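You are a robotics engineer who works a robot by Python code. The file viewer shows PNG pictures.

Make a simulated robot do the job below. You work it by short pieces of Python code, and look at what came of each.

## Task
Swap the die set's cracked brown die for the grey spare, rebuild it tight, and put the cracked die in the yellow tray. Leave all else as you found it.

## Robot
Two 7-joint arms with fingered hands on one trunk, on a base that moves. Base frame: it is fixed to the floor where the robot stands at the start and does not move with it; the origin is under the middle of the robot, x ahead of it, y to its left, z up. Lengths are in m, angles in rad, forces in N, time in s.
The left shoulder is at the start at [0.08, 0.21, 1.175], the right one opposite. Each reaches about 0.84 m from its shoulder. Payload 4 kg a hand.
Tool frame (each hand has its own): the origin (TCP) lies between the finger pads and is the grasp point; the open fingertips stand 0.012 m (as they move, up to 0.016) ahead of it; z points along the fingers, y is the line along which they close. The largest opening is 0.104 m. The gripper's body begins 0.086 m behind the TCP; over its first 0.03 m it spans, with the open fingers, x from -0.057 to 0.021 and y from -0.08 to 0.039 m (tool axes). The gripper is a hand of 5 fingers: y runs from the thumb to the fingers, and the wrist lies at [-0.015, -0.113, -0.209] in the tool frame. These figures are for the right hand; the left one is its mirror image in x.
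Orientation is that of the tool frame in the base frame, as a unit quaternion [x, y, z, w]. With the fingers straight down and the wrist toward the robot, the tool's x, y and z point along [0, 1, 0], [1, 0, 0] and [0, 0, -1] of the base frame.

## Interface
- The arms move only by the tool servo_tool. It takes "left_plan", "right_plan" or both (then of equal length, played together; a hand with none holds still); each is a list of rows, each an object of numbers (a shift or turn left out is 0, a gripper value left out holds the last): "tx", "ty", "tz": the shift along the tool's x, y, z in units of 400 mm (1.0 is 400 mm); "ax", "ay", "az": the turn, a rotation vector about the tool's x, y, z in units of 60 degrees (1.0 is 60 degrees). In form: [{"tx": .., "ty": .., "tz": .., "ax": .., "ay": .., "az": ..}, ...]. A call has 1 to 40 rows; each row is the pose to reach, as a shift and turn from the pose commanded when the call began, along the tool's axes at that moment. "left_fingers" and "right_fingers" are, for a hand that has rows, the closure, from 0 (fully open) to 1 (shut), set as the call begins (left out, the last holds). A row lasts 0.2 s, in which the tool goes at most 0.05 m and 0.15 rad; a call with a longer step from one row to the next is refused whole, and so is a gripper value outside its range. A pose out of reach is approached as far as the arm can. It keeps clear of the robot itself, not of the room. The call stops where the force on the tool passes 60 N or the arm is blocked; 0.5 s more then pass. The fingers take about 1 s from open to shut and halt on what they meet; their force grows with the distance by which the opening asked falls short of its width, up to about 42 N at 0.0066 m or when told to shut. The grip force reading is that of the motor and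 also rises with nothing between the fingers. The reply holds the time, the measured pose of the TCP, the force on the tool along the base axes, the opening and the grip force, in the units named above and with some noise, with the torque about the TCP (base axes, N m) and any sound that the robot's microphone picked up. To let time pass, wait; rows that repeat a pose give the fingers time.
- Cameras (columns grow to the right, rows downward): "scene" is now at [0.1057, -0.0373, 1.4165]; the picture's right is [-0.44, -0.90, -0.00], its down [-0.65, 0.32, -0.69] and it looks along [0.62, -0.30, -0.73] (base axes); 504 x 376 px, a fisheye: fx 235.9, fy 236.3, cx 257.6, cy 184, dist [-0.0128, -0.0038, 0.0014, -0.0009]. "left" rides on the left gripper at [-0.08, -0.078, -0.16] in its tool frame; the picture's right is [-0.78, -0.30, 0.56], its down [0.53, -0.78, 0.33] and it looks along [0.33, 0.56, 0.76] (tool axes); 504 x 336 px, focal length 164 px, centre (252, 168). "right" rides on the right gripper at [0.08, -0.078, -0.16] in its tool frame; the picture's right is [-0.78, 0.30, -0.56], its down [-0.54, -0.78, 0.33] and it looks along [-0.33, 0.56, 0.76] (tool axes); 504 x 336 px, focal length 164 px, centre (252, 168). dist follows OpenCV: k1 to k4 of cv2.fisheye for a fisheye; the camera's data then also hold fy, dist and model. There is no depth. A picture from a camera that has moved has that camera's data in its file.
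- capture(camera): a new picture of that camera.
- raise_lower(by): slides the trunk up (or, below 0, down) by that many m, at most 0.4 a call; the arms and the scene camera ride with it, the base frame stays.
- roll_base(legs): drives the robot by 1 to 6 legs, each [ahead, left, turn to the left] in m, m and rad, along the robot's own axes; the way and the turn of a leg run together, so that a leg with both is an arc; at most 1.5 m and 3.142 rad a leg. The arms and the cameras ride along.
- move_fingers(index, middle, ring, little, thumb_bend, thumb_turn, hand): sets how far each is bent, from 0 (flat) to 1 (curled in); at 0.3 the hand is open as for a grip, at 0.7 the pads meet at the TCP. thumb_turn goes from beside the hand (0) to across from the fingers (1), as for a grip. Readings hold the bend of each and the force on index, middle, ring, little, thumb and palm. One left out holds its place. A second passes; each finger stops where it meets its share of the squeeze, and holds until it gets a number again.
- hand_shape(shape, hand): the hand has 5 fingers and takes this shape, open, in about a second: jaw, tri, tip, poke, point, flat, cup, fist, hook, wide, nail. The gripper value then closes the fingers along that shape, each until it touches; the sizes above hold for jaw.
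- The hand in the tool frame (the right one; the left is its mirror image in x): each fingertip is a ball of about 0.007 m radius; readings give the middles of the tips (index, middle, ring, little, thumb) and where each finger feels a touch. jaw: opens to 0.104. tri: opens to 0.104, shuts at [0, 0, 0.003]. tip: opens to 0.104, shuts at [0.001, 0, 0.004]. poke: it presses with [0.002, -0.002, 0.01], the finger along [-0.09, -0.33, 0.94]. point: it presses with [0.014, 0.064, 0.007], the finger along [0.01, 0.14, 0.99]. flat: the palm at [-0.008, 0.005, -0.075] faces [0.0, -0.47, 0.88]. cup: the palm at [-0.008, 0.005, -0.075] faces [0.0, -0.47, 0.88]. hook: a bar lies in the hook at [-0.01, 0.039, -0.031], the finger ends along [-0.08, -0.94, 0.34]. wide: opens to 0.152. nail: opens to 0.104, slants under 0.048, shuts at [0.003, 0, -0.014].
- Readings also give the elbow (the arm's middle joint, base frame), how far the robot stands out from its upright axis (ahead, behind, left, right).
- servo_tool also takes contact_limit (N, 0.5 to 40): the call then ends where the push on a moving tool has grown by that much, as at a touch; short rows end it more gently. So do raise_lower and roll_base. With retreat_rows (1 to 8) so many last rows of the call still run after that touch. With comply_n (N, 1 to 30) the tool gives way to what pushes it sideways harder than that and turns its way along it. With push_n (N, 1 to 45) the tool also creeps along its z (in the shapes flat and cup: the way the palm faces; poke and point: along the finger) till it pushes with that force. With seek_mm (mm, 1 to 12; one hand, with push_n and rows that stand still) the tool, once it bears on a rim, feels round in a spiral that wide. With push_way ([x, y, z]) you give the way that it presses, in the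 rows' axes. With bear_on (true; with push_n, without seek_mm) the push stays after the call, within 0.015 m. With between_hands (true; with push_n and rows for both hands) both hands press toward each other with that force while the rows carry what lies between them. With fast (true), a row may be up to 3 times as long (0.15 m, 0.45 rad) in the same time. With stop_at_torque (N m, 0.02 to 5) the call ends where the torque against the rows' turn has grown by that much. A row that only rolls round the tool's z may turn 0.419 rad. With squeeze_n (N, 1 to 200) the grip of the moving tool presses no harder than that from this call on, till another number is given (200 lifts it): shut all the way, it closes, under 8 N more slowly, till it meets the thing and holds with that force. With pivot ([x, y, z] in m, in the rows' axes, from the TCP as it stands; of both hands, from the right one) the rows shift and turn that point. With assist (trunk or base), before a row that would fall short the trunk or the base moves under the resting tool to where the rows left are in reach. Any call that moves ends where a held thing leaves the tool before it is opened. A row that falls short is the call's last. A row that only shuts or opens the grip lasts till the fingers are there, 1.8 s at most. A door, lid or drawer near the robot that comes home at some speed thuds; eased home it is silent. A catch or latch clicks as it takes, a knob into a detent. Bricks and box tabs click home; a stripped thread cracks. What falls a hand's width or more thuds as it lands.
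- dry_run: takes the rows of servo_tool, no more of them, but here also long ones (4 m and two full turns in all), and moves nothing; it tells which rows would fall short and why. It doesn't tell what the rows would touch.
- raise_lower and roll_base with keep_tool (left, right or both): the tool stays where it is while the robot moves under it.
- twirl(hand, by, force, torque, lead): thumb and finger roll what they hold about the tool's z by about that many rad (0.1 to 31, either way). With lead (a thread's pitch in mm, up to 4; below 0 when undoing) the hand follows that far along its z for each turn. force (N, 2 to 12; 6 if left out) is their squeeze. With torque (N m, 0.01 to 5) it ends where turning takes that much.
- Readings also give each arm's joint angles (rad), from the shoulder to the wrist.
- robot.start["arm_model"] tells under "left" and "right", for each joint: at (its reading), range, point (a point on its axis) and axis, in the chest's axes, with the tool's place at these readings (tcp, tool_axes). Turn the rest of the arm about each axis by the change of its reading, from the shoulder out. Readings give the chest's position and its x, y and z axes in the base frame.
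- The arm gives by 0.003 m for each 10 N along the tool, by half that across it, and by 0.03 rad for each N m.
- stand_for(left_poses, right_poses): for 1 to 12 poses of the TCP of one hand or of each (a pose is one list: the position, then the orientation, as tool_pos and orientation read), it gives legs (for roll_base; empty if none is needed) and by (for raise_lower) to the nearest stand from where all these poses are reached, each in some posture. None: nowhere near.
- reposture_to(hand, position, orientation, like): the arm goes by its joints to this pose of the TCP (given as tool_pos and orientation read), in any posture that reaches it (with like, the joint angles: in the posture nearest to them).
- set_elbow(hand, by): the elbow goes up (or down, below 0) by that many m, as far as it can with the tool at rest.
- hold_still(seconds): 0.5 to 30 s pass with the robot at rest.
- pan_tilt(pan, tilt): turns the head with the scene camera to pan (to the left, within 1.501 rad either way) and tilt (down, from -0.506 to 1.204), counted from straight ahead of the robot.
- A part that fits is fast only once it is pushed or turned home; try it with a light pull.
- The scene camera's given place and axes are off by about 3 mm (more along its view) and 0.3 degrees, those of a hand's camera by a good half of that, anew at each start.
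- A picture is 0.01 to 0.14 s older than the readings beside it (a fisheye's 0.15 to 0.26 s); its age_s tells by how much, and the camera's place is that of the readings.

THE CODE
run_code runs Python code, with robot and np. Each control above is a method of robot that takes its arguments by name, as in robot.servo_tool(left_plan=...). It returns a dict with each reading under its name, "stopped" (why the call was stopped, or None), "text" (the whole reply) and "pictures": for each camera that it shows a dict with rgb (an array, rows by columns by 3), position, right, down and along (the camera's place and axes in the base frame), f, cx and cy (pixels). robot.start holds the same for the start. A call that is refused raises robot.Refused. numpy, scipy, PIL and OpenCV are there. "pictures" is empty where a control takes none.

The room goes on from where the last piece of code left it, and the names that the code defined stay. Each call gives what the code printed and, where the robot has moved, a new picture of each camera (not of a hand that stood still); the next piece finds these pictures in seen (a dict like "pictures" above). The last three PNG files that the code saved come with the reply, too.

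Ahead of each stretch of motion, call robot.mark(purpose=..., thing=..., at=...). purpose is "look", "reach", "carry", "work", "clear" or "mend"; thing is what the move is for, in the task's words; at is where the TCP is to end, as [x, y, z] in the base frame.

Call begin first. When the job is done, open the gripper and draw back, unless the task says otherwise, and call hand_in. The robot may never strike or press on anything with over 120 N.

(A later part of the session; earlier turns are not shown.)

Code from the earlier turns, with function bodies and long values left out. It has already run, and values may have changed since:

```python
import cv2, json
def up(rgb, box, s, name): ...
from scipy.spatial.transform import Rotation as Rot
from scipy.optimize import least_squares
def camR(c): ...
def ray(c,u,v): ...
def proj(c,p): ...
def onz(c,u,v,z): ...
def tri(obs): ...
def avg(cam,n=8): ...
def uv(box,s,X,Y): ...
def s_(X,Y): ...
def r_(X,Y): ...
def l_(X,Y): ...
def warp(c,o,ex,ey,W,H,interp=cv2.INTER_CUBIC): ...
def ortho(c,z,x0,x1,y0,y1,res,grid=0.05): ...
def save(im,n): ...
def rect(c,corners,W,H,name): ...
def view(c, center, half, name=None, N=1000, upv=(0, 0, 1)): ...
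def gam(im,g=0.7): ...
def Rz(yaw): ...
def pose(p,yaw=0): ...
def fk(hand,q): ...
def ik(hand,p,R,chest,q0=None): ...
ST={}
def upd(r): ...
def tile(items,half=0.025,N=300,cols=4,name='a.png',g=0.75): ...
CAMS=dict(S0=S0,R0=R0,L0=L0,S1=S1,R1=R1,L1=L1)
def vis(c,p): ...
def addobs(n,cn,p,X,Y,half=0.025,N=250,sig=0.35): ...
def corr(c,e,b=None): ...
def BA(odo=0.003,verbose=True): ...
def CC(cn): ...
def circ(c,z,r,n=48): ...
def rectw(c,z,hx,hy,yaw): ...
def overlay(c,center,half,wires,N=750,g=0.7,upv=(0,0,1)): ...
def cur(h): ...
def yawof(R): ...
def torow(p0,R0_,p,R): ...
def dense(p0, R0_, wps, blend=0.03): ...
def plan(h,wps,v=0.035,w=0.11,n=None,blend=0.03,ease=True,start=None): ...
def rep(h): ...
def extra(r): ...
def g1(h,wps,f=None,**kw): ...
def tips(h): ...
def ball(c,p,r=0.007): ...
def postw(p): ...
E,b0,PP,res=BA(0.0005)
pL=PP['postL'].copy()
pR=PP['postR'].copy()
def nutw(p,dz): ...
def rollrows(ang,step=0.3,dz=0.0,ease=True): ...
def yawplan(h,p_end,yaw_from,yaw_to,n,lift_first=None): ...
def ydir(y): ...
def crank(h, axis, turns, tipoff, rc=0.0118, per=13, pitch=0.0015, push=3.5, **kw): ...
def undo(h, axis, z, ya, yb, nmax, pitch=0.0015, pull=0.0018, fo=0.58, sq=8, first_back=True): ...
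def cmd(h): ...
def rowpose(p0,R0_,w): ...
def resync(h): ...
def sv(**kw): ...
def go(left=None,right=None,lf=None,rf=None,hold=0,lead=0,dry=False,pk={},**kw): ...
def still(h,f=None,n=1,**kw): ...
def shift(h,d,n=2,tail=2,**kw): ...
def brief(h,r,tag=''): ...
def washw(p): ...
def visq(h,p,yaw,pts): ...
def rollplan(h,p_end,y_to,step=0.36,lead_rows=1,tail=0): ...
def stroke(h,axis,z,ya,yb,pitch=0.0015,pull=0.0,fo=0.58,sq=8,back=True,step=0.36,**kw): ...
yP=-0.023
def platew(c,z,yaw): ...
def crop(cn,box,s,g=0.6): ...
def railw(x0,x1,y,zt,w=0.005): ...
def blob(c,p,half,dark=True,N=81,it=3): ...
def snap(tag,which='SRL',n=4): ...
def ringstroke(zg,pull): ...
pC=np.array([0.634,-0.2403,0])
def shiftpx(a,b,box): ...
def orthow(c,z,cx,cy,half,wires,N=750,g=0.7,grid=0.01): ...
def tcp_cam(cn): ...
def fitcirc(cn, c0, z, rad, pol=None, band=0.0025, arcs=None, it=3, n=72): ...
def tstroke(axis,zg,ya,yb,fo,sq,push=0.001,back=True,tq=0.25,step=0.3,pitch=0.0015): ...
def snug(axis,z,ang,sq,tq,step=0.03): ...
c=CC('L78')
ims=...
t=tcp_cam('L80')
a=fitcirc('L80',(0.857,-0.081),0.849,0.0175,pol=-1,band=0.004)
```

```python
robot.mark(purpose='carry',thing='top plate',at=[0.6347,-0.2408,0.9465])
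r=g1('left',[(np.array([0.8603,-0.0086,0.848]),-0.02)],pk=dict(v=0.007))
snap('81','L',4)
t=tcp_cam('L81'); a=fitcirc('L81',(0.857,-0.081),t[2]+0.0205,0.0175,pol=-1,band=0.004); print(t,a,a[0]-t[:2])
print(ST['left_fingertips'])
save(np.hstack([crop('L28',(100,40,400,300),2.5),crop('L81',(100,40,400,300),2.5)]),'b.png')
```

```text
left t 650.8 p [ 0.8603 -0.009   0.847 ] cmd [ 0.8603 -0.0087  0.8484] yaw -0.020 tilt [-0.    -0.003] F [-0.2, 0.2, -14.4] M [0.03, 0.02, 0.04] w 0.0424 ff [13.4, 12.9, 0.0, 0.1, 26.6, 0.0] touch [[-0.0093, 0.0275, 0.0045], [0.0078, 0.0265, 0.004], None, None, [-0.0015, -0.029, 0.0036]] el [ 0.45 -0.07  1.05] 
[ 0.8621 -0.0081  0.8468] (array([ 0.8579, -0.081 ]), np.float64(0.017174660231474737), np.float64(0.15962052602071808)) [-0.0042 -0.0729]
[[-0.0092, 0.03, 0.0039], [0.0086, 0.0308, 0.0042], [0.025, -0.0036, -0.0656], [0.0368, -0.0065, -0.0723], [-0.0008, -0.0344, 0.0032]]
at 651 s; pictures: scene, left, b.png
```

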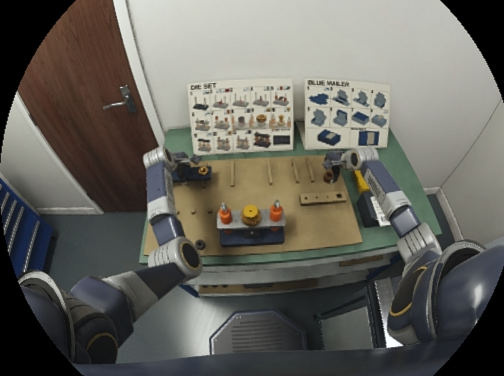

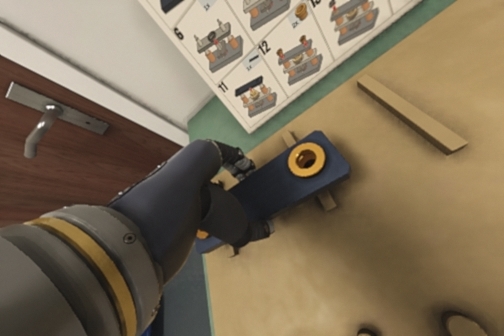

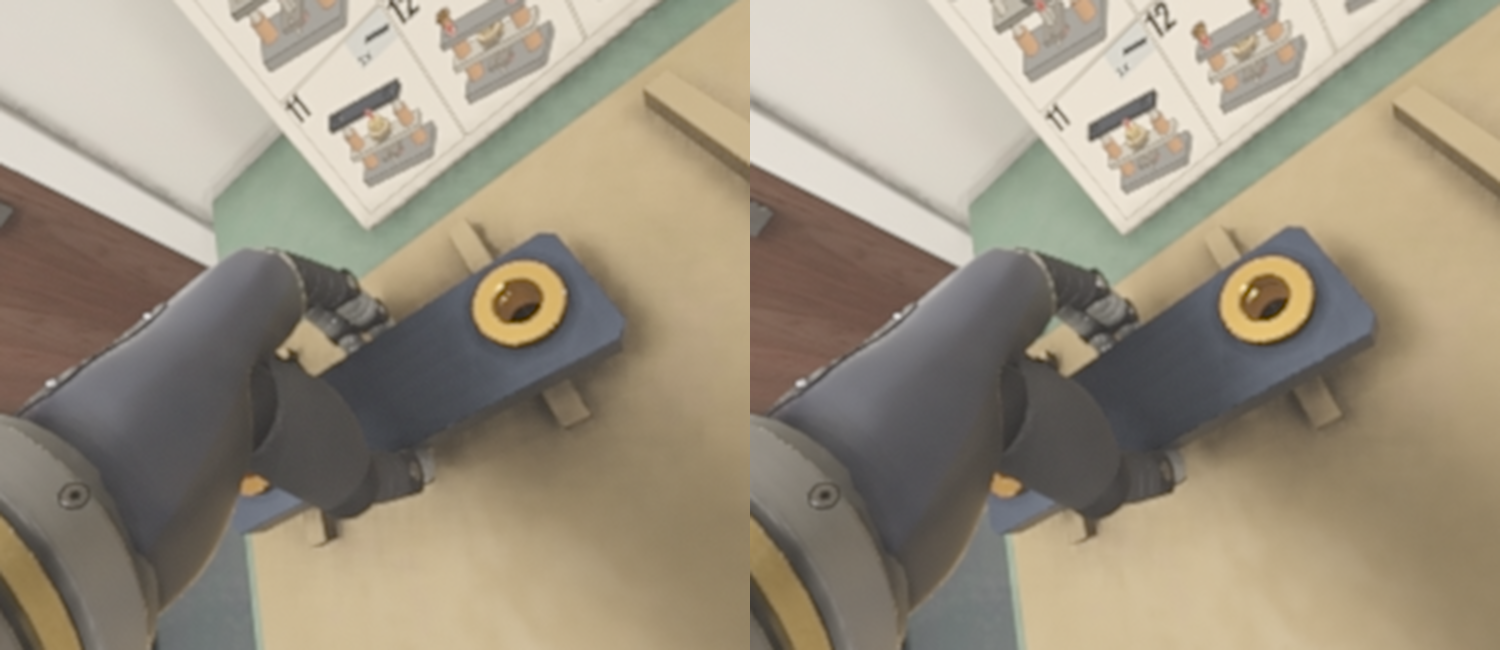

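```python
r=g1('left',[(np.array([0.85,-0.02,0.92]),-0.02),(np.array([0.75,-0.14,1.015]),-0.02),(np.array([0.6347,-0.2408,1.018]),-0.02),(np.array([0.6347,-0.2408,1.0]),-0.02)],pk=dict(v=0.022,blend=0.03))
snap('82','SL',4)
t=tcp_cam('L82'); a=fitcirc('L82',(0.630,-0.312),t[2]+0.0205,0.0175,pol=-1,band=0.004); print(t,a,a[0]-t[:2])
save(np.hstack([crop('L27',(100,40,400,300),2.5),crop('L82',(100,40,400,300),2.5)]),'b.png')
```

```text
left t 656.0 p [ 0.635  -0.2419  0.9995] cmd [ 0.6348 -0.2409  1.0005] yaw -0.020 tilt [ 0.003 -0.   ] F [-0.9, -0.1, -13.8] M [0.03, 0.0, -0.02] w 0.0423 ff [13.2, 12.9, 0.0, 0.0, 26.2, 0.1] touch [[-0.0092, 0.0266, 0.0038], [0.0082, 0.0259, 0.0041], None, None, [-0.0011, -0.0292, 0.003]] el [ 0.32 -0.12  1.  ] 
[ 0.6373 -0.2407  0.9994] (array([ 0.6325, -0.314 ]), np.float64(0.016976436149385845), np.float64(0.16886695292886816)) [-0.0048 -0.0733]
at 656 s; pictures: scene, left, b.png
```

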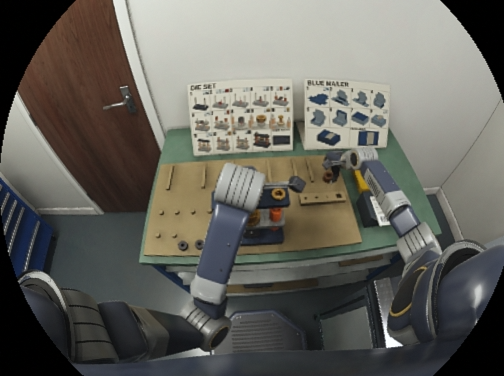

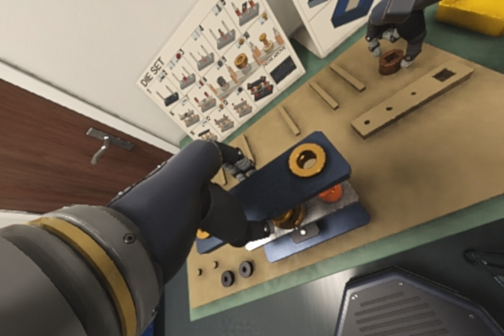

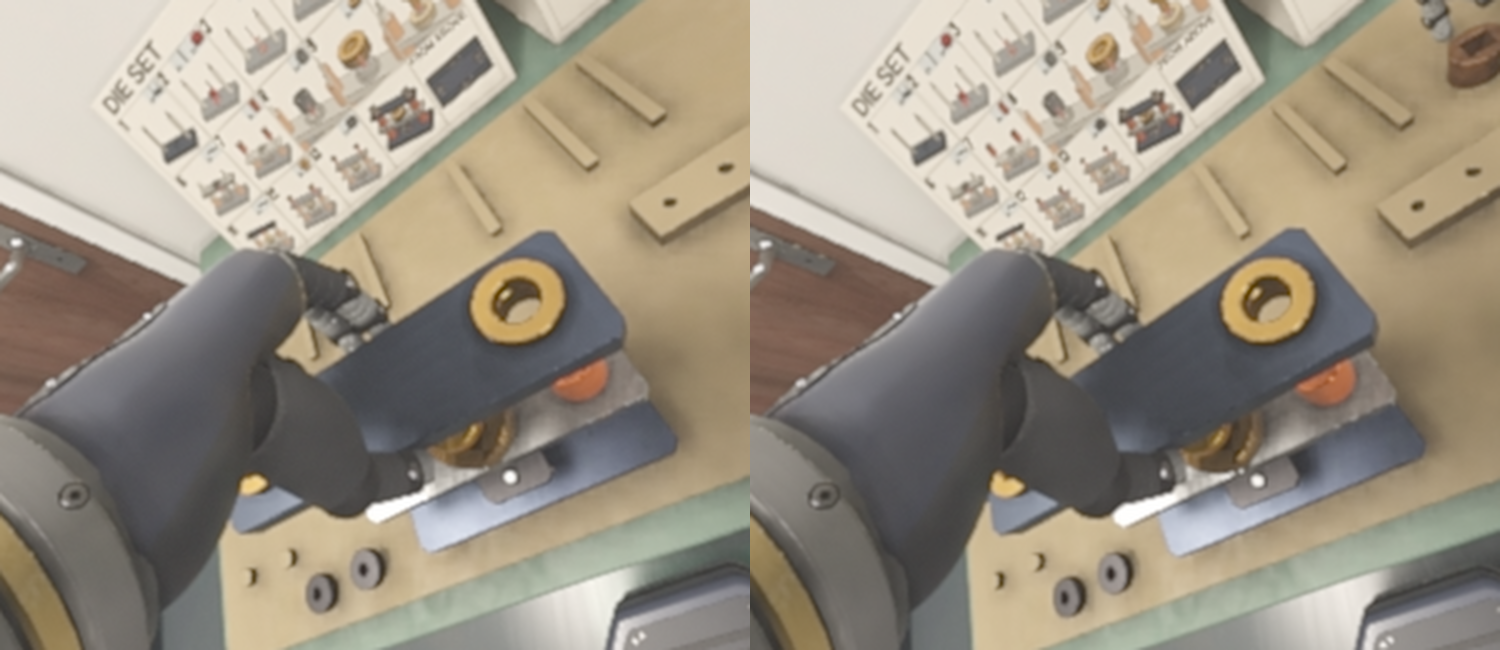

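```python
print(PP)
def pxs(a,b,box):
    x0,y0,x1,y1=box
    A=cv2.cvtColor(CAMS[a]['rgb'].astype(np.float32),cv2.COLOR_RGB2GRAY); B=cv2.cvtColor(CAMS[b]['rgb'].astype(np.float32),cv2.COLOR_RGB2GRAY)
    s=8; T=cv2.resize(A[y0:y1,x0:x1],None,fx=s,fy=s,interpolation=cv2.INTER_CUBIC); m=6
    I=cv2.resize(B[y0-m:y1+m,x0-m:x1+m],None,fx=s,fy=s,interpolation=cv2.INTER_CUBIC)
    R=cv2.matchTemplate(I,T,cv2.TM_CCOEFF_NORMED); _,v,_,l=cv2.minMaxLoc(R); return np.array(l)/s-m,round(v,3)
for n,b in dict(washerR=(284,138,332,182),plateEndR=(305,128,355,150),plateEndL=(190,238,215,256),washerL=(194,228,208,240),pin=(294,222,316,240),nuts=(218,256,256,288),midcorner=(345,185,365,202),basecorner=(260,245,285,265),block=(350,105,400,140)).items():
    print(n,pxs('L27','L82',b))
c=CC('L82')
for nm,P in dict(pin=np.array([0.60,-0.24,0.86]),washer=np.array([0.632,-0.313,1.02])).items():
    print(nm,proj(c,P[None]),[proj(c,(P+d)[None])-proj(c,P[None]) for d in np.eye(3)*0.001])
```

```text
{'h1': array([ 0.7298, -0.4372,  0.8316]), 'h2': array([ 0.7282, -0.4769,  0.8322]), 'hsq': array([ 0.7267, -0.5619,  0.832 ]), 'peg1': array([ 0.7176, -0.1018,  0.8228]), 'peg2': array([ 0.7191, -0.0421,  0.8227]), 'peg3': array([0.7205, 0.0181, 0.8234]), 'peg5': array([0.6306, 0.0199, 0.8241]), 'pinF': array([ 0.6002, -0.2392,  0.8705]), 'postL': array([ 0.6358, -0.1684,  0.9854]), 'postR': array([ 0.6322, -0.3123,  0.9851]), 'spare': array([ 0.6187, -0.4747,  0.8382])}
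washerR (array([ 0.125, -0.625]), 0.989)
plateEndR (array([ 0.   , -0.875]), 0.987)
plateEndL (array([-0.5,  2. ]), 0.798)
washerL (array([1.25, 1.  ]), 0.761)
pin (array([-1.   ,  1.625]), 0.962)
nuts (array([-1. ,  1.5]), 0.994)
midcorner (array([-1.125,  1.5  ]), 0.952)
basecorner (array([-0.875,  1.5  ]), 0.992)
block (array([-0.75 ,  1.375]), 0.978)
pin [[305.869  232.3824]] [array([[-0.2878, -0.5745]]), array([[-0.5105,  0.2457]]), array([[-0.1795, -0.0208]])]
washer [[304.8417 159.8289]] [array([[-0.5215, -0.7828]]), array([[-0.9301,  0.601 ]]), array([[-0.334 , -0.3989]])]
at 656 s; pictures: none, as the robot has not moved
```

```python
r=g1('left',[(np.array([0.635,-0.2395,0.993]),-0.02),(np.array([0.635,-0.2395,0.974]),-0.02)],pk=dict(v=0.004,blend=0.004,ease=False),contact_limit=5)
print(r['stopped'])
snap('83','L',4)
t=tcp_cam('L83'); a=fitcirc('L83',(0.630,-0.312),t[2]+0.0205,0.0175,pol=-1,band=0.004); print(t,a,a[0]-t[:2])
save(np.hstack([crop('L26',(180,110,370,270),4),crop('L83',(180,110,370,270),4)]),'b.png')
zt=t[2]+0.0205
save(np.hstack([overlay(CC('L26'),np.r_[pR,0.98],0.03,[circ(pR,0.9854,0.0045),circ(pR,0.9816,0.0175)],N=600),overlay(CC('L83'),np.r_[pR,0.99],0.03,[circ(pR,0.9854,0.0045),circ(pR,zt,0.0175)],N=600)]),'a.png')
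```

```text
left t 657.8 p [ 0.6345 -0.241   0.973 ] cmd [ 0.6349 -0.2397  0.9744] yaw -0.018 tilt [0.003 0.003] F [1.0, -0.5, -14.0] M [0.02, 0.02, 0.0] w 0.0419 ff [12.8, 13.4, 0.0, 0.0, 26.3, 0.2] touch [[-0.009, 0.0274, 0.0045], [0.0078, 0.0276, 0.0035], None, None, [0.0002, -0.0294, 0.0031]] el [ 0.31 -0.1   1.  ] 
None
[ 0.6349 -0.2396  0.9741] (array([ 0.6289, -0.3125]), np.float64(0.016858254276602952), np.float64(0.21276374777985693)) [-0.006 -0.073]
Traceback (most recent call last):
  File "code107", line 7, in <module>
    save(np.hstack([overlay(CC('L26'),np.r_[pR,0.98],0.03,[circ(pR,0.9854,0.0045),circ(pR,0.9816,0.0175)],N=600),overlay(CC('L83'),np.r_[pR,0.99],0.03,[circ(pR,0.9854,0.0045),circ(pR,zt,0.0175)],N=600)]),'a.png')
                    ~~~~~~~^^^^^^^^^^^^^^^^^^^^^^^^^^^^^^^^^^^^^^^^^^^^^^^^^^^^^^^^^^^^^^^^^^^^^^^^^^^^^^^^^^^^^
  File "code13", line 12, in overlay
    v=view(c,center,half,N=N,upv=upv); im=gam(v['rgb'],g).astype(np.uint8).copy()
  File "code5", line 4, in view
    center=np.asarray(center,float); a=center-c['position']; a/=np.linalg.norm(a)
                                       ~~~~~~^~~~~~~~~~~~~~
ValueError: operands could not be broadcast together with shapes (4,) (3,)
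at 658 s; pictures: scene, left, b.png
```

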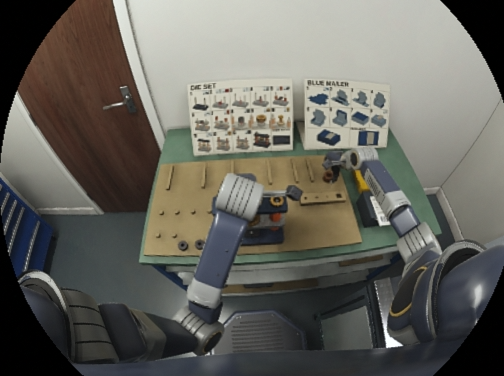

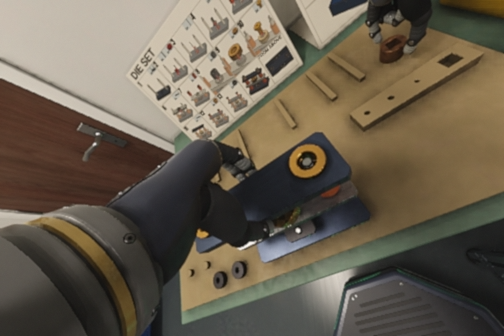

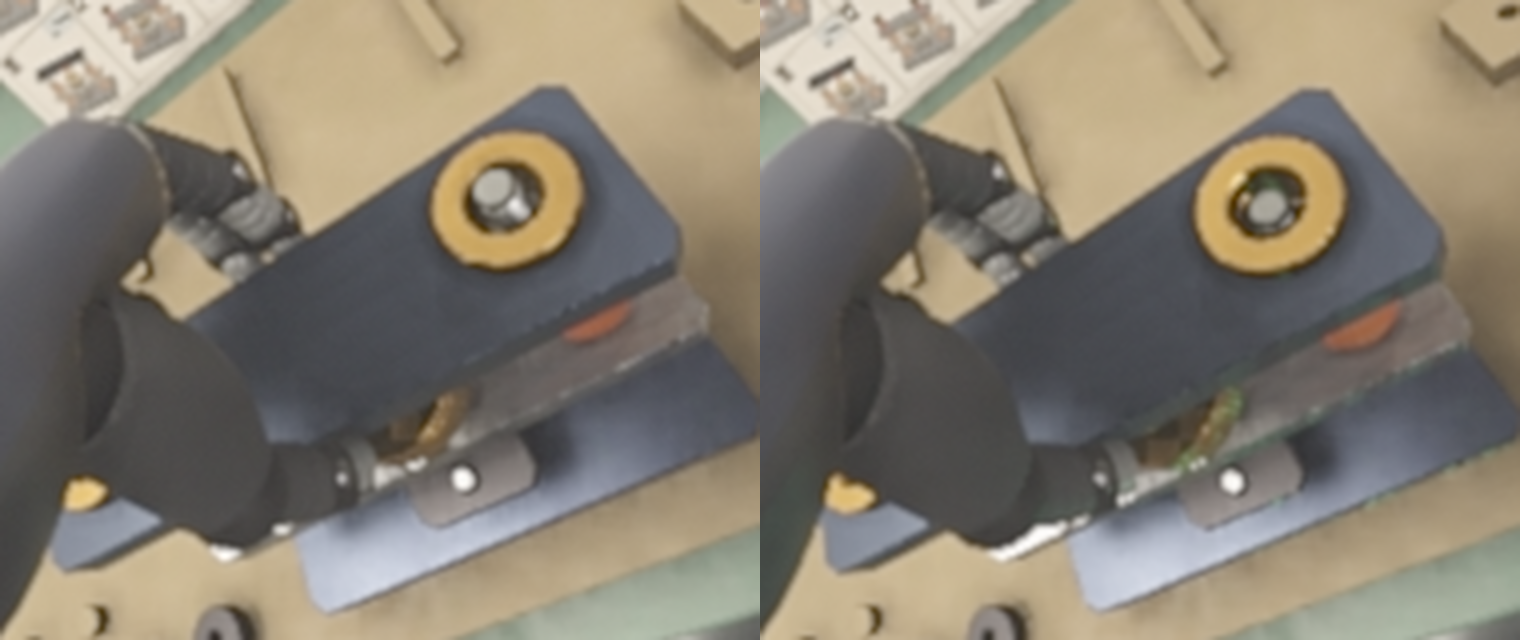

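```python
def washer_fit(cn,c0,z0,R=0.01718):
    z=z0
    for _ in range(3):
        c,r_,e=fitcirc(cn,c0,z,0.0172,pol=-1,band=0.003); cz=CC(cn)['position'][2]
        z=cz-(cz-z)*R/r_; P=CC(cn)['position']; c0=P[:2]+(c-P[:2])*R/r_
    return c0,z
for cn in ['L25','L26','L27','L80','L81','L82','L83']:
    t=tcp_cam(cn); c,z=washer_fit(cn,t[:2]+[-0.004,-0.073],t[2]+0.021); print(cn,t,c,round(z,4),np.r_[c,z]-t)
for cn in ['L25','L26','L83']:
    print(cn,fitcirc(cn,pR[:2],0.9854,0.0045,pol=-1,band=0.002), blob(CC(cn),PP['pinF'],0.008,dark=False)[0])
zt=washer_fit('L83',(0.63,-0.312),0.993)[1]
save(np.hstack([overlay(CC('L26'),np.r_[pR[:2],0.98],0.03,[circ(pR,0.9854,0.0045),circ(pR,0.9805,0.0172)],N=600),overlay(CC('L83'),np.r_[pR[:2],0.99],0.03,[circ(pR,0.9854,0.0045),circ(pR,zt,0.0172)],N=600)]),'a.png')
save(np.hstack([crop(cn,(185,220,225,260),12) for cn in ('L25','L26','L83')]),'b.png')
```

```text
L25 [ 0.6356 -0.2403  0.9451] [ 0.6317 -0.3123] 0.9676 [-0.0038 -0.072   0.0225]
L26 [ 0.6356 -0.2393  0.9606] [ 0.6317 -0.3123] 0.9797 [-0.0039 -0.073   0.0191]
L27 [ 0.635  -0.2385  1.0003] [ 0.6312 -0.3113] 1.0181 [-0.0038 -0.0729  0.0178]
L80 [ 0.8614 -0.0079  0.829 ] [ 0.8573 -0.0806] 0.8498 [-0.0042 -0.0727  0.0208]
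L81 [ 0.8621 -0.0081  0.8468] [ 0.858 -0.081] 0.8672 [-0.0041 -0.0729  0.0204]
L82 [ 0.6373 -0.2407  0.9994] [ 0.6333 -0.3139] 1.0184 [-0.0039 -0.0733  0.0191]
L83 [ 0.6349 -0.2396  0.9741] [ 0.6303 -0.3124] 0.9919 [-0.0046 -0.0729  0.0178]
L25 (array([ 0.6325, -0.3125]), np.float64(0.0045194157756474045), np.float64(0.2799616235575516)) [ 0.6001 -0.2393  0.8705]
L26 (array([ 0.6322, -0.3121]), np.float64(0.004216964344490215), np.float64(0.17404767809435356)) [ 0.6003 -0.2384  0.8705]
L83 (array([ 0.6323, -0.3119]), np.float64(0.004237269333020651), np.float64(0.18002589413898962)) [ 0.6001 -0.2378  0.8705]
at 658 s; pictures: a.png, b.png
```

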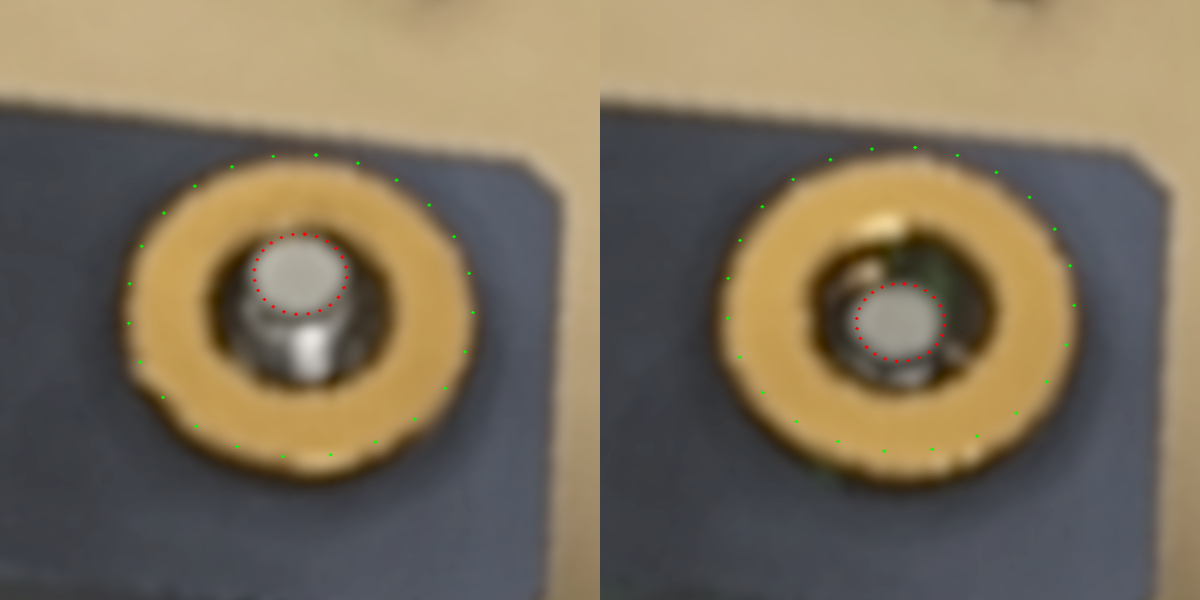

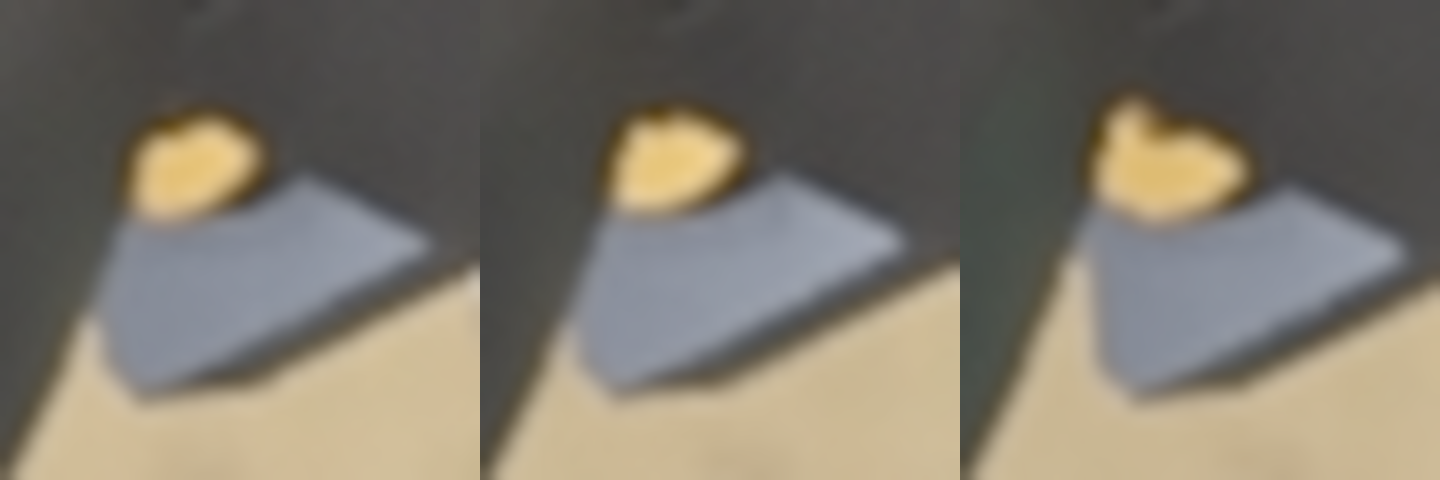

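```python
def plate_segs():
    hx,hy,T=0.0275,0.1,0.016
    S=[]
    def line(a,b,nrm,n): 
        for t in np.linspace(0,1,n): S.append((np.array(a)*(1-t)+np.array(b)*t,np.array(b)-np.array(a)))
    line((hx,-0.035,0),(hx,-0.092,0),None,14)      # far top edge
    line((0.021,-hy,0),(-0.02,-hy,0),None,10)    # right end top edge
    line((-hx,-0.09,-T),(-hx,-0.03,-T),None,14)      # near bottom edge
    line((-hx,0.066,-T),(-hx,0.09,-T),None,8)      # near bottom edge left
    line((-0.022,hy,0),(-0.012,hy,0),None,6)      # left end top edge
    for a in np.linspace(0,2*np.pi,24,endpoint=False): S.append((np.array([0.0172*np.cos(a),-0.072+0.0172*np.sin(a),0.008]),np.array([-np.sin(a),np.cos(a),0])))
    return S
PS=plate_segs()
def plate_meas(cn,x):
    c=CC(cn); R=Rot.from_rotvec(x[3:]); g=np.asarray(c['rgb']).astype(np.float32); out=[]
    for i,(p,d) in enumerate(PS):
        P=x[:3]+R.apply(p); q=proj(c,np.stack([P,P+R.apply(d/np.linalg.norm(d))*0.001])); t_=q[1]-q[0]; t_/=np.linalg.norm(t_); n=np.array([-t_[1],t_[0]])
        s=np.linspace(-3,3,61); Q=(q[0]+s[:,None]*n).astype(np.float32)
        v=cv2.remap(g,Q[None,:,0],Q[None,:,1],cv2.INTER_CUBIC); v=cv2.GaussianBlur(v,(13,1),3)[0]; m=np.linalg.norm(np.gradient(v,axis=0),axis=1); k=m[3:-3].argmax()+3
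        out.append((q[0]+s[k]*n,n,m[k]))
    return out
def plate_fit(cn,x0,bias=None):
    x=x0.copy(); c=CC(cn); Pm=np.array([p for p,d in PS])
    for _ in range(4):
        M=plate_meas(cn,x); Q=np.array([m[0] for m in M]); Nn=np.array([m[1] for m in M])
        f=lambda x:((proj(c,x[:3]+Rot.from_rotvec(x[3:]).apply(Pm))-Q)*Nn).sum(1)-(0 if bias is None else bias)
        s=least_squares(lambda x:np.r_[f(x),(x[3:5])*5],x,loss='cauchy',f_scale=0.3,x_scale=[.001]*3+[.01]*3); x=s.x
    return x,s.fun[:-2]
x25=np.r_[pC[:2],0.9595,0,0,yP]
M=plate_meas('L25',x25); Pm=np.array([p for p,d in PS])
bias=((proj(CC('L25'),x25[:3]+Rot.from_rotvec(x25[3:]).apply(Pm))-np.array([m[0] for m in M]))*np.array([m[1] for m in M])).sum(1); print(np.round(bias,1))
ims=[]
for cn,z in [('L25',0.9595),('L26',0.972),('L83',0.983)]:
    x,res=plate_fit(cn,np.r_[pC[:2],z,0,0,yP],bias); R=Rot.from_rotvec(x[3:])
    print(cn,x,np.median(np.abs(res)),'holeL',x[:3]+R.apply([0,0.072,0]),'holeR',x[:3]+R.apply([0,-0.072,0])); print(np.round(res,1))
    im=crop(cn,(180,110,370,270),4).clip(0,255).astype(np.uint8).copy()
    for q in proj(CC(cn),x[:3]+R.apply(Pm)): cv2.circle(im,(int(((q[0]-180)+0.5)*4),int(((q[1]-110)+0.5)*4)),1,(255,0,0),-1)
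    ims.append(im)
save(np.hstack([ims[0],ims[2]]),'a.png')
```

```text
[-1.  -1.  -1.1 -1.3 -1.4 -1.1 -1.1 -1.4 -1.5 -1.2 -1.5 -1.1 -1.2 -1.2 -0.8 -0.8 -0.7 -0.5 -0.9 -0.7 -0.8 -0.6 -0.7 -0.5  1.7  1.3  1.4  1.2  1.   1.5  1.5
  1.2  1.   1.4  1.2  1.   1.6  0.9  0.8  0.8  0.7  0.6  0.7  0.6  0.4  0.3  2.1  1.2  0.8 -1.  -1.4 -2.4 -2.3  0.2  0.3  0.4  0.3  0.   0.5  0.   0.2  0.
 -0.4 -0.2 -0.6 -1.  -0.6 -0.5 -0.4 -0.3 -0.2  0.   0.1  0.7  0.5  0.4]
L25 [ 0.634  -0.2403  0.9595  0.      0.     -0.023 ] 0.0 holeL [ 0.6357 -0.1683  0.9595] holeR [ 0.6323 -0.3123  0.9595]
[0. 0. 0. 0. 0. 0. 0. 0. 0. 0. 0. 0. 0. 0. 0. 0. 0. 0. 0. 0. 0. 0. 0. 0. 0. 0. 0. 0. 0. 0. 0. 0. 0. 0. 0. 0. 0. 0. 0. 0. 0. 0. 0. 0. 0. 0. 0. 0. 0. 0. 0. 0. 0.
 0. 0. 0. 0. 0. 0. 0. 0. 0. 0. 0. 0. 0. 0. 0. 0. 0. 0. 0. 0. 0. 0. 0.]
L26 [ 0.6346 -0.2401  0.9727  0.0306 -0.0034 -0.0254] 0.18396400974642257 holeL [ 0.6364 -0.1681  0.9749] holeR [ 0.6328 -0.312   0.9705]
[-0.4 -0.3 -0.1  0.3  0.4 -0.1 -0.1  0.   0.4  0.   0.3 -0.2 -0.1  0.2 -0.3  0.2 -0.2 -0.2  0.2 -0.1 -0.  -0.1  0.1 -0.  -0.3  0.2 -0.  -0.   0.2 -0.4 -0.
  0.2  0.3 -3.9 -3.7  0.1 -0.6  1.1 -0.2 -0.2 -0.1  0.  -0.2  0.   0.2  0.3  0.1  0.1 -0.7  0.1 -0.2 -0.   2.6 -0.1 -0.1 -0.1  0.   0.1 -0.5  0.2 -0.7  0.2
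 -0.  -0.   0.3 -0.3 -0.1  0.1 -0.4 -0.1 -0.1  0.4 -0.2 -0.1  0.   0. ]
L83 [ 0.6331 -0.2403  0.9831 -0.0063 -0.0199 -0.0283] 0.13900893080774368 holeL [ 0.6351 -0.1683  0.9827] holeR [ 0.631  -0.3122  0.9836]
[-0.3 -0.3 -0.1  0.3  0.4 -0.1 -0.2  0.4  0.3 -0.   0.2 -0.2  0.  -0.1 -0.1 -0.1 -0.   0.  -0.1  0.   0.1  0.1  0.1  0.  -0.1 -0.  -0.5  0.1  0.1 -0.5 -0.1
  0.2  0.3 -0.  -0.   1.3 -0.2  0.3 -0.3 -0.3 -0.2  0.  -0.1  0.   0.1  0.3 -1.1 -0.2  0.1  1.8  3.8  4.6  2.2  0.1 -0.1 -0.5  0.2  0.4 -0.3 -0.2 -0.1 -0.2
  0.5  0.4 -0.1  0.1 -0.6 -0.4 -0.1  0.   0.1 -0.1  0.4 -0.1 -0.1 -0. ]
at 658 s; pictures: a.png
```

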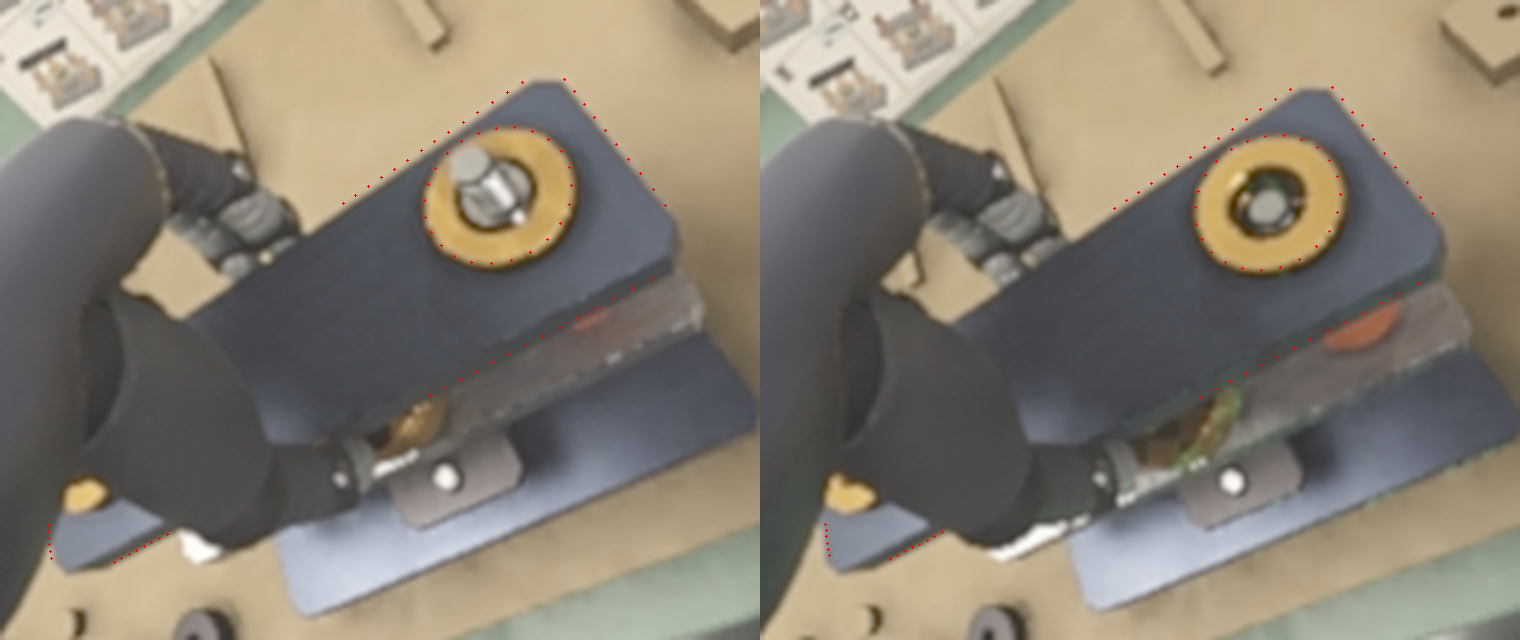

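```python
p0,R0=cmd('left'); y0=yawof(R0)
tgt=p0[:2]+[0.001,0.0003]
r=g1('left',[(np.r_[tgt,0.971],y0+0.004),(np.r_[tgt,0.9455],y0+0.004)],pk=dict(v=0.0025,blend=0.002,ease=False),contact_limit=9)
print(r['stopped'])
snap('84','L',4)
x,res=plate_fit('L84',np.r_[pC[:2],tcp_cam('L84')[2]+0.011,0,0,yP],bias); print(tcp_cam('L84'),x,np.median(np.abs(res)))
save(np.hstack([crop('L25',(180,110,370,270),4),crop('L84',(180,110,370,270),4)]),'b.png')
```

```text
left t 661.0 p [ 0.6364 -0.2408  0.9502] cmd [ 0.636  -0.2397  0.9509] yaw -0.020 tilt [0.003 0.003] F [0.9, -0.4, -10.9] M [-0.01, -0.04, -0.06] w 0.0417 ff [13.6, 13.9, 0.0, 0.0, 27.7, 0.0] touch [[-0.0093, 0.0269, 0.0042], [0.0098, 0.0274, 0.004], None, None, [0.0001, -0.0289, 0.0031]] el [ 0.3  -0.1   0.99] ["stopped in row 12 (left hand): the force on the tool changed by as much as was asked; the commanded pose now lies on the row's line, as far along as the tool got"]
stopped in row 12 (left hand): the force on the tool changed by as much as was asked; the commanded pose now lies on the row's line, as far along as the tool got
[ 0.6368 -0.2388  0.9489] [ 0.6345 -0.2394  0.9577 -0.0048 -0.0384 -0.0185] 0.19693286764364198
at 661 s; pictures: scene, left, b.png
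```

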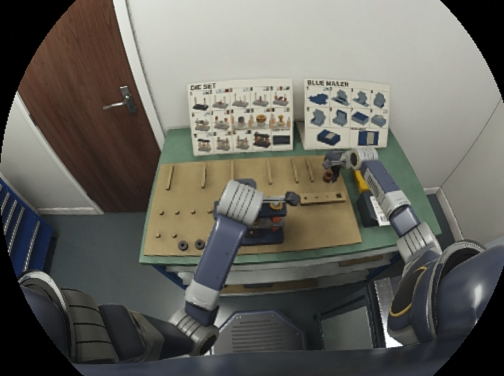

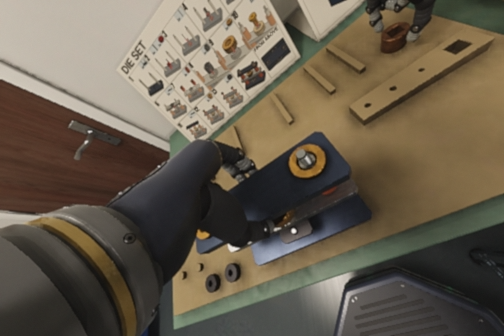

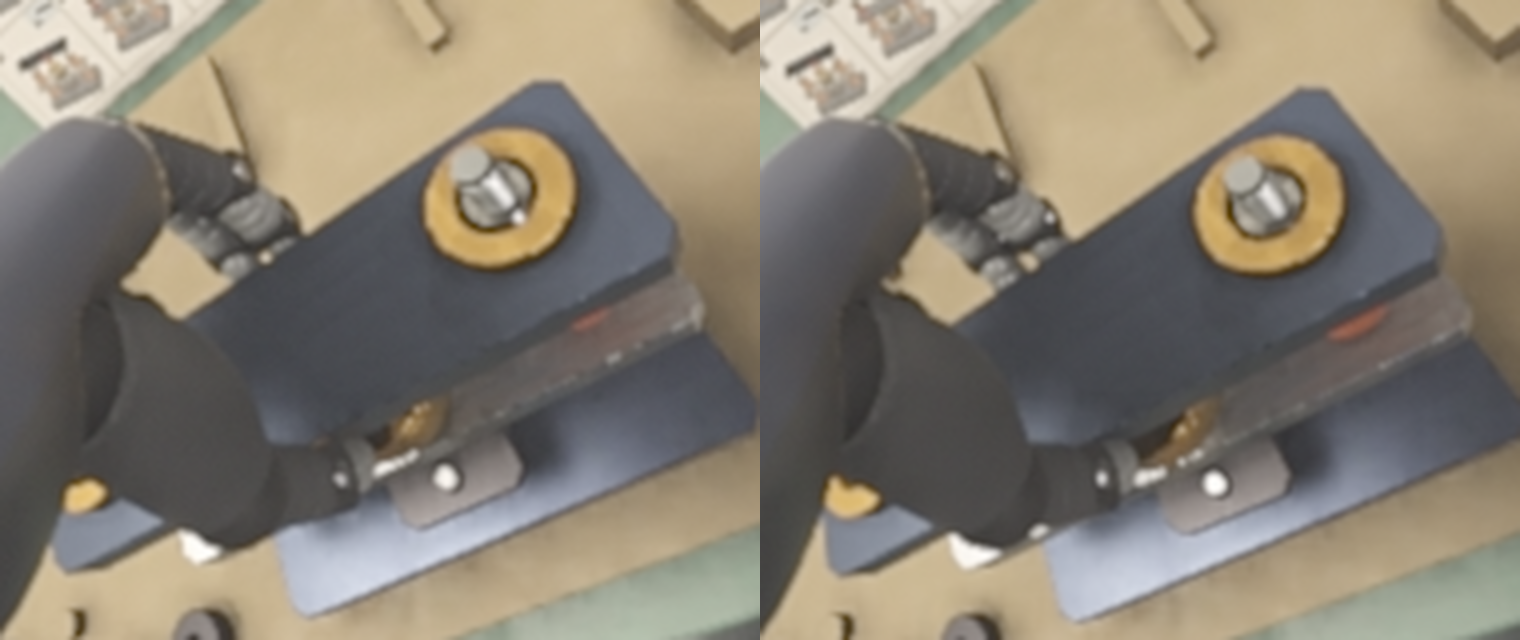

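```python
p0,R0=cmd('left')
r=g1('left',[(p0+[-0.0005,-0.0004,-0.0045],None)],pk=dict(v=0.0015,ease=False),hold=2,contact_limit=14)
snap('85','L',4)
x,res=plate_fit('L85',np.r_[pC[:2],0.9595,0,0,yP],bias); print(tcp_cam('L85'),x,np.median(np.abs(res)))
save(np.hstack([crop('L25',(180,110,370,270),4),crop('L85',(180,110,370,270),4)]),'b.png')
```

```text
left t 662.3 p [ 0.6364 -0.2405  0.9483] cmd [ 0.6356 -0.2402  0.9468] yaw -0.020 tilt [ 0.003 -0.   ] F [3.51, 0.09, -1.19] M [0.01, 0.02, -0.03] w 0.0417 ff [14.8, 15.3, 0.1, 0.0, 26.5, 0.1] touch [[-0.0092, 0.0267, 0.0046], [0.0096, 0.0259, 0.0039], None, None, [-0.0008, -0.0293, 0.0031]] el [ 0.3  -0.09  0.99] 
[ 0.636  -0.2393  0.9487] [ 0.6341 -0.2399  0.9582 -0.0082 -0.0327 -0.0182] 0.1962837099424144
at 662 s; pictures: scene, b.png
```

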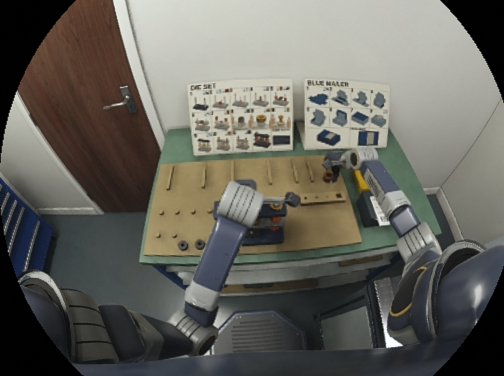

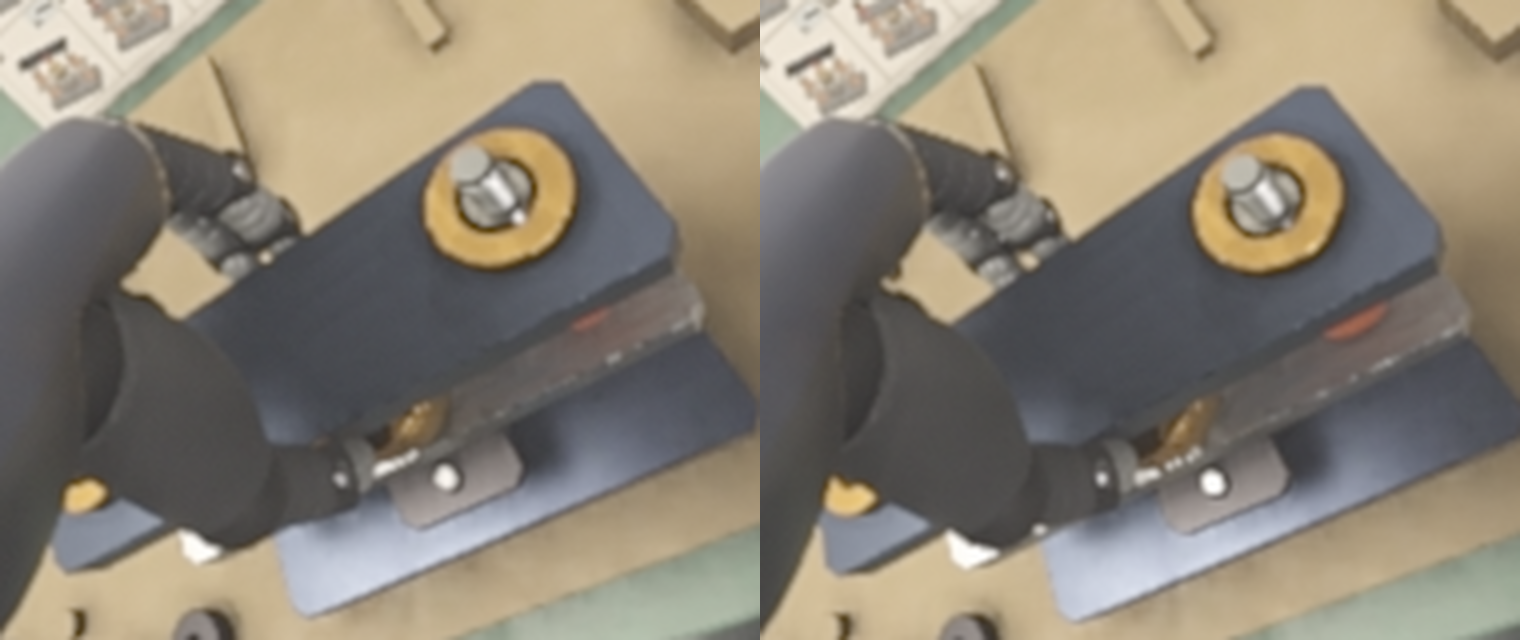

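```python
robot.mark(purpose='clear',thing='top plate',at=[0.632,-0.236,1.02])
p0,R0=cmd('left')
r=g1('left',[(p0+[0,0,0.03],None),(np.array([0.630,-0.232,1.022]),-0.04)],f=0.28,lead=3,pk=dict(v=0.025,blend=0.02))
snap('86','SL',4)
save(crop('L86',(170,120,370,300),5),'a.png')
save(np.hstack([overlay(CC('S86'),np.r_[pC[:2],0.94],0.12,[circ(pR,0.967,0.0172),circ(pL,0.967,0.0172)],N=700)]),'b.png')
```

```text
left t 666.6 p [ 0.6307 -0.2323  1.0186] cmd [ 0.6303 -0.2321  1.0204] yaw -0.040 tilt [0.001 0.001] F [0.4, 0.0, 0.3] M [-0.01, 0.0, 0.01] w 0.0757 ff [0.0, 0.0, 0.0, 0.1, 0.0, 0.0] touch None el [ 0.33 -0.12  1.01]
at 667 s; pictures: scene, left, a.png, b.png
```

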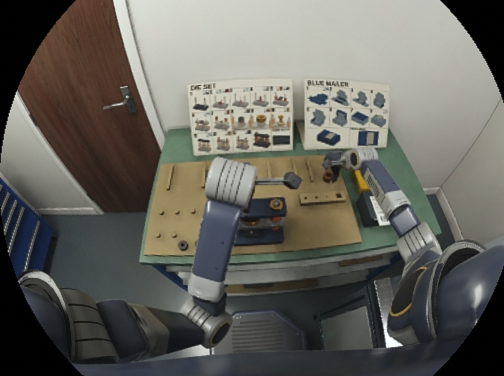

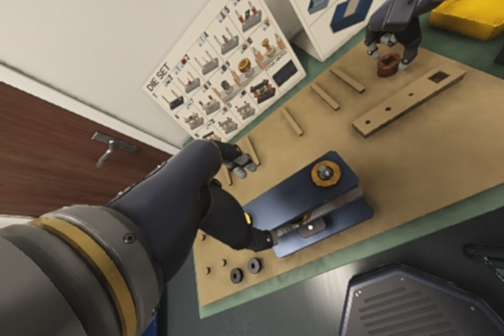

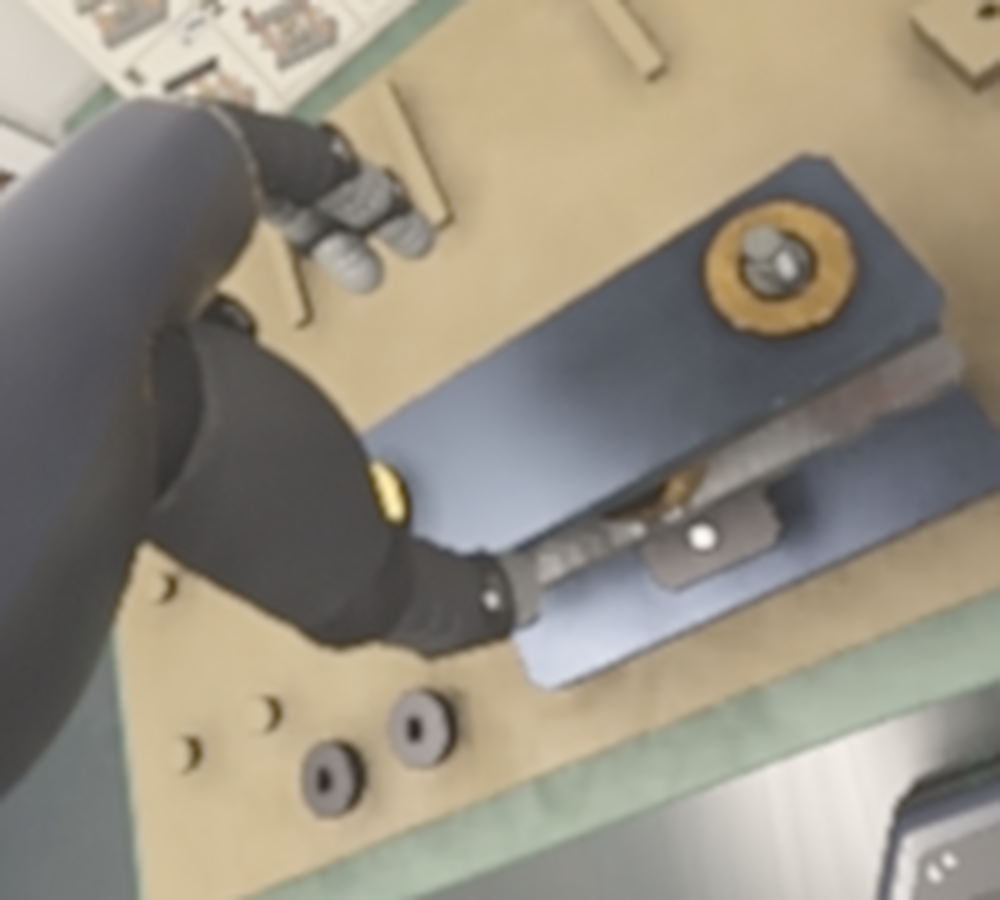

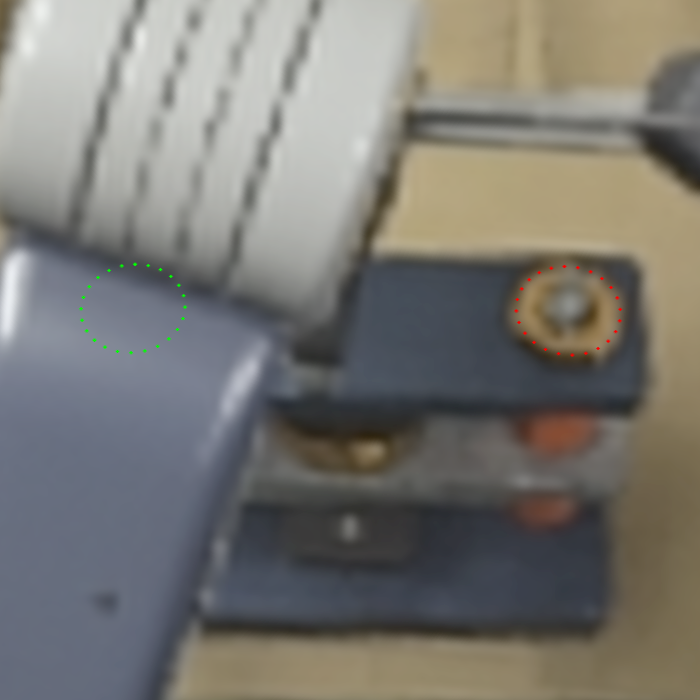

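```python
def camyaw(cn):
    c=CC(cn); Rc=camR(c); 
    return None
ims=[]
for t in range(1,23):
    cn='L%d'%t; c=CC(cn); r_=np.array(c['right']); print(t,tcp_cam(cn),round(float(np.arctan2(r_[1],r_[0])-np.arctan2(CC('L25')['right'][1],CC('L25')['right'][0])-0.02),2))
    im=crop(cn,(190,130,330,260),1.8).clip(0,255).astype(np.uint8).copy(); cv2.putText(im,cn,(5,20),0,0.7,(255,0,0),2); ims.append(im)
ims+= [np.zeros_like(ims[0])]*2
save(np.vstack([np.hstack(ims[i*6:i*6+6]) for i in range(4)]),'a.png')
for cn in ['L86','L85','L78']:
    for p in [(0.591,-0.071),(0.590,-0.0166)]:
        print(cn,blob(CC(cn),np.r_[p,0.826],0.009)[0], fitcirc(cn,p,0.826,0.0155,band=0.003))
```

```text
1 [ 0.784  -0.2198  1.099 ] -0.0
2 [ 0.6378 -0.168   1.0067] -0.4
3 [ 0.6372 -0.1664  0.9766] -0.4
4 [ 0.6339 -0.1677  0.9797] 2.73
5 [ 0.6365 -0.166   0.9814] 2.74
6 [ 0.6176 -0.1596  1.0022] -0.34
7 [ 0.6164 -0.1598  0.9982] -0.35
8 [ 0.6375 -0.1692  0.9844] 0.9
9 [ 0.6379 -0.1683  0.9898] 0.91
10 [ 0.6374 -0.1679  1.0062] 0.91
11 [ 0.5921 -0.0173  0.8258] -0.29
12 [ 0.593  -0.016   0.8266] -0.29
13 [ 0.6359 -0.1682  0.983 ] -0.31
14 [ 0.6371 -0.1686  0.9717] -0.69
15 [ 0.6367 -0.1707  0.981 ] -0.7
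16 [ 0.6335 -0.3116  0.999 ] 4.33
17 [ 0.6348 -0.3096  0.9838] 0.81
18 [ 0.6342 -0.3121  0.9902] 0.8
19 [ 0.5932 -0.0707  0.8244] -0.15
20 [ 0.5925 -0.0723  0.8238] -0.14
21 [ 0.635  -0.2403  1.0035] -0.03
22 [ 0.6361 -0.24    0.9566] -0.02
L86 [ 0.5906 -0.0701  0.826 ] (array([ 0.5906, -0.0705]), np.float64(0.01593495905154468), np.float64(0.5114703657219419))
L86 [ 0.5884 -0.0134  0.826 ] (array([ 0.5884, -0.0148]), np.float64(0.015720620457303155), np.float64(0.4793647755953497))
L85 [ 0.5914 -0.0704  0.826 ] (array([ 0.5909, -0.0716]), np.float64(0.01578418819332417), np.float64(0.3369017824042552))
L85 [ 0.5892 -0.014   0.826 ] (array([ 0.5893, -0.0146]), np.float64(0.015465227182077568), np.float64(0.5013307537239647))
L78 [ 0.5911 -0.0702  0.826 ] (array([ 0.5911, -0.0707]), np.float64(0.015711736228332714), np.float64(0.39689155507320695))
L78 [ 0.5892 -0.013   0.826 ] (array([ 0.589 , -0.0141]), np.float64(0.015478143246096955), np.float64(0.4951876189209963))
at 667 s; pictures: a.png
```

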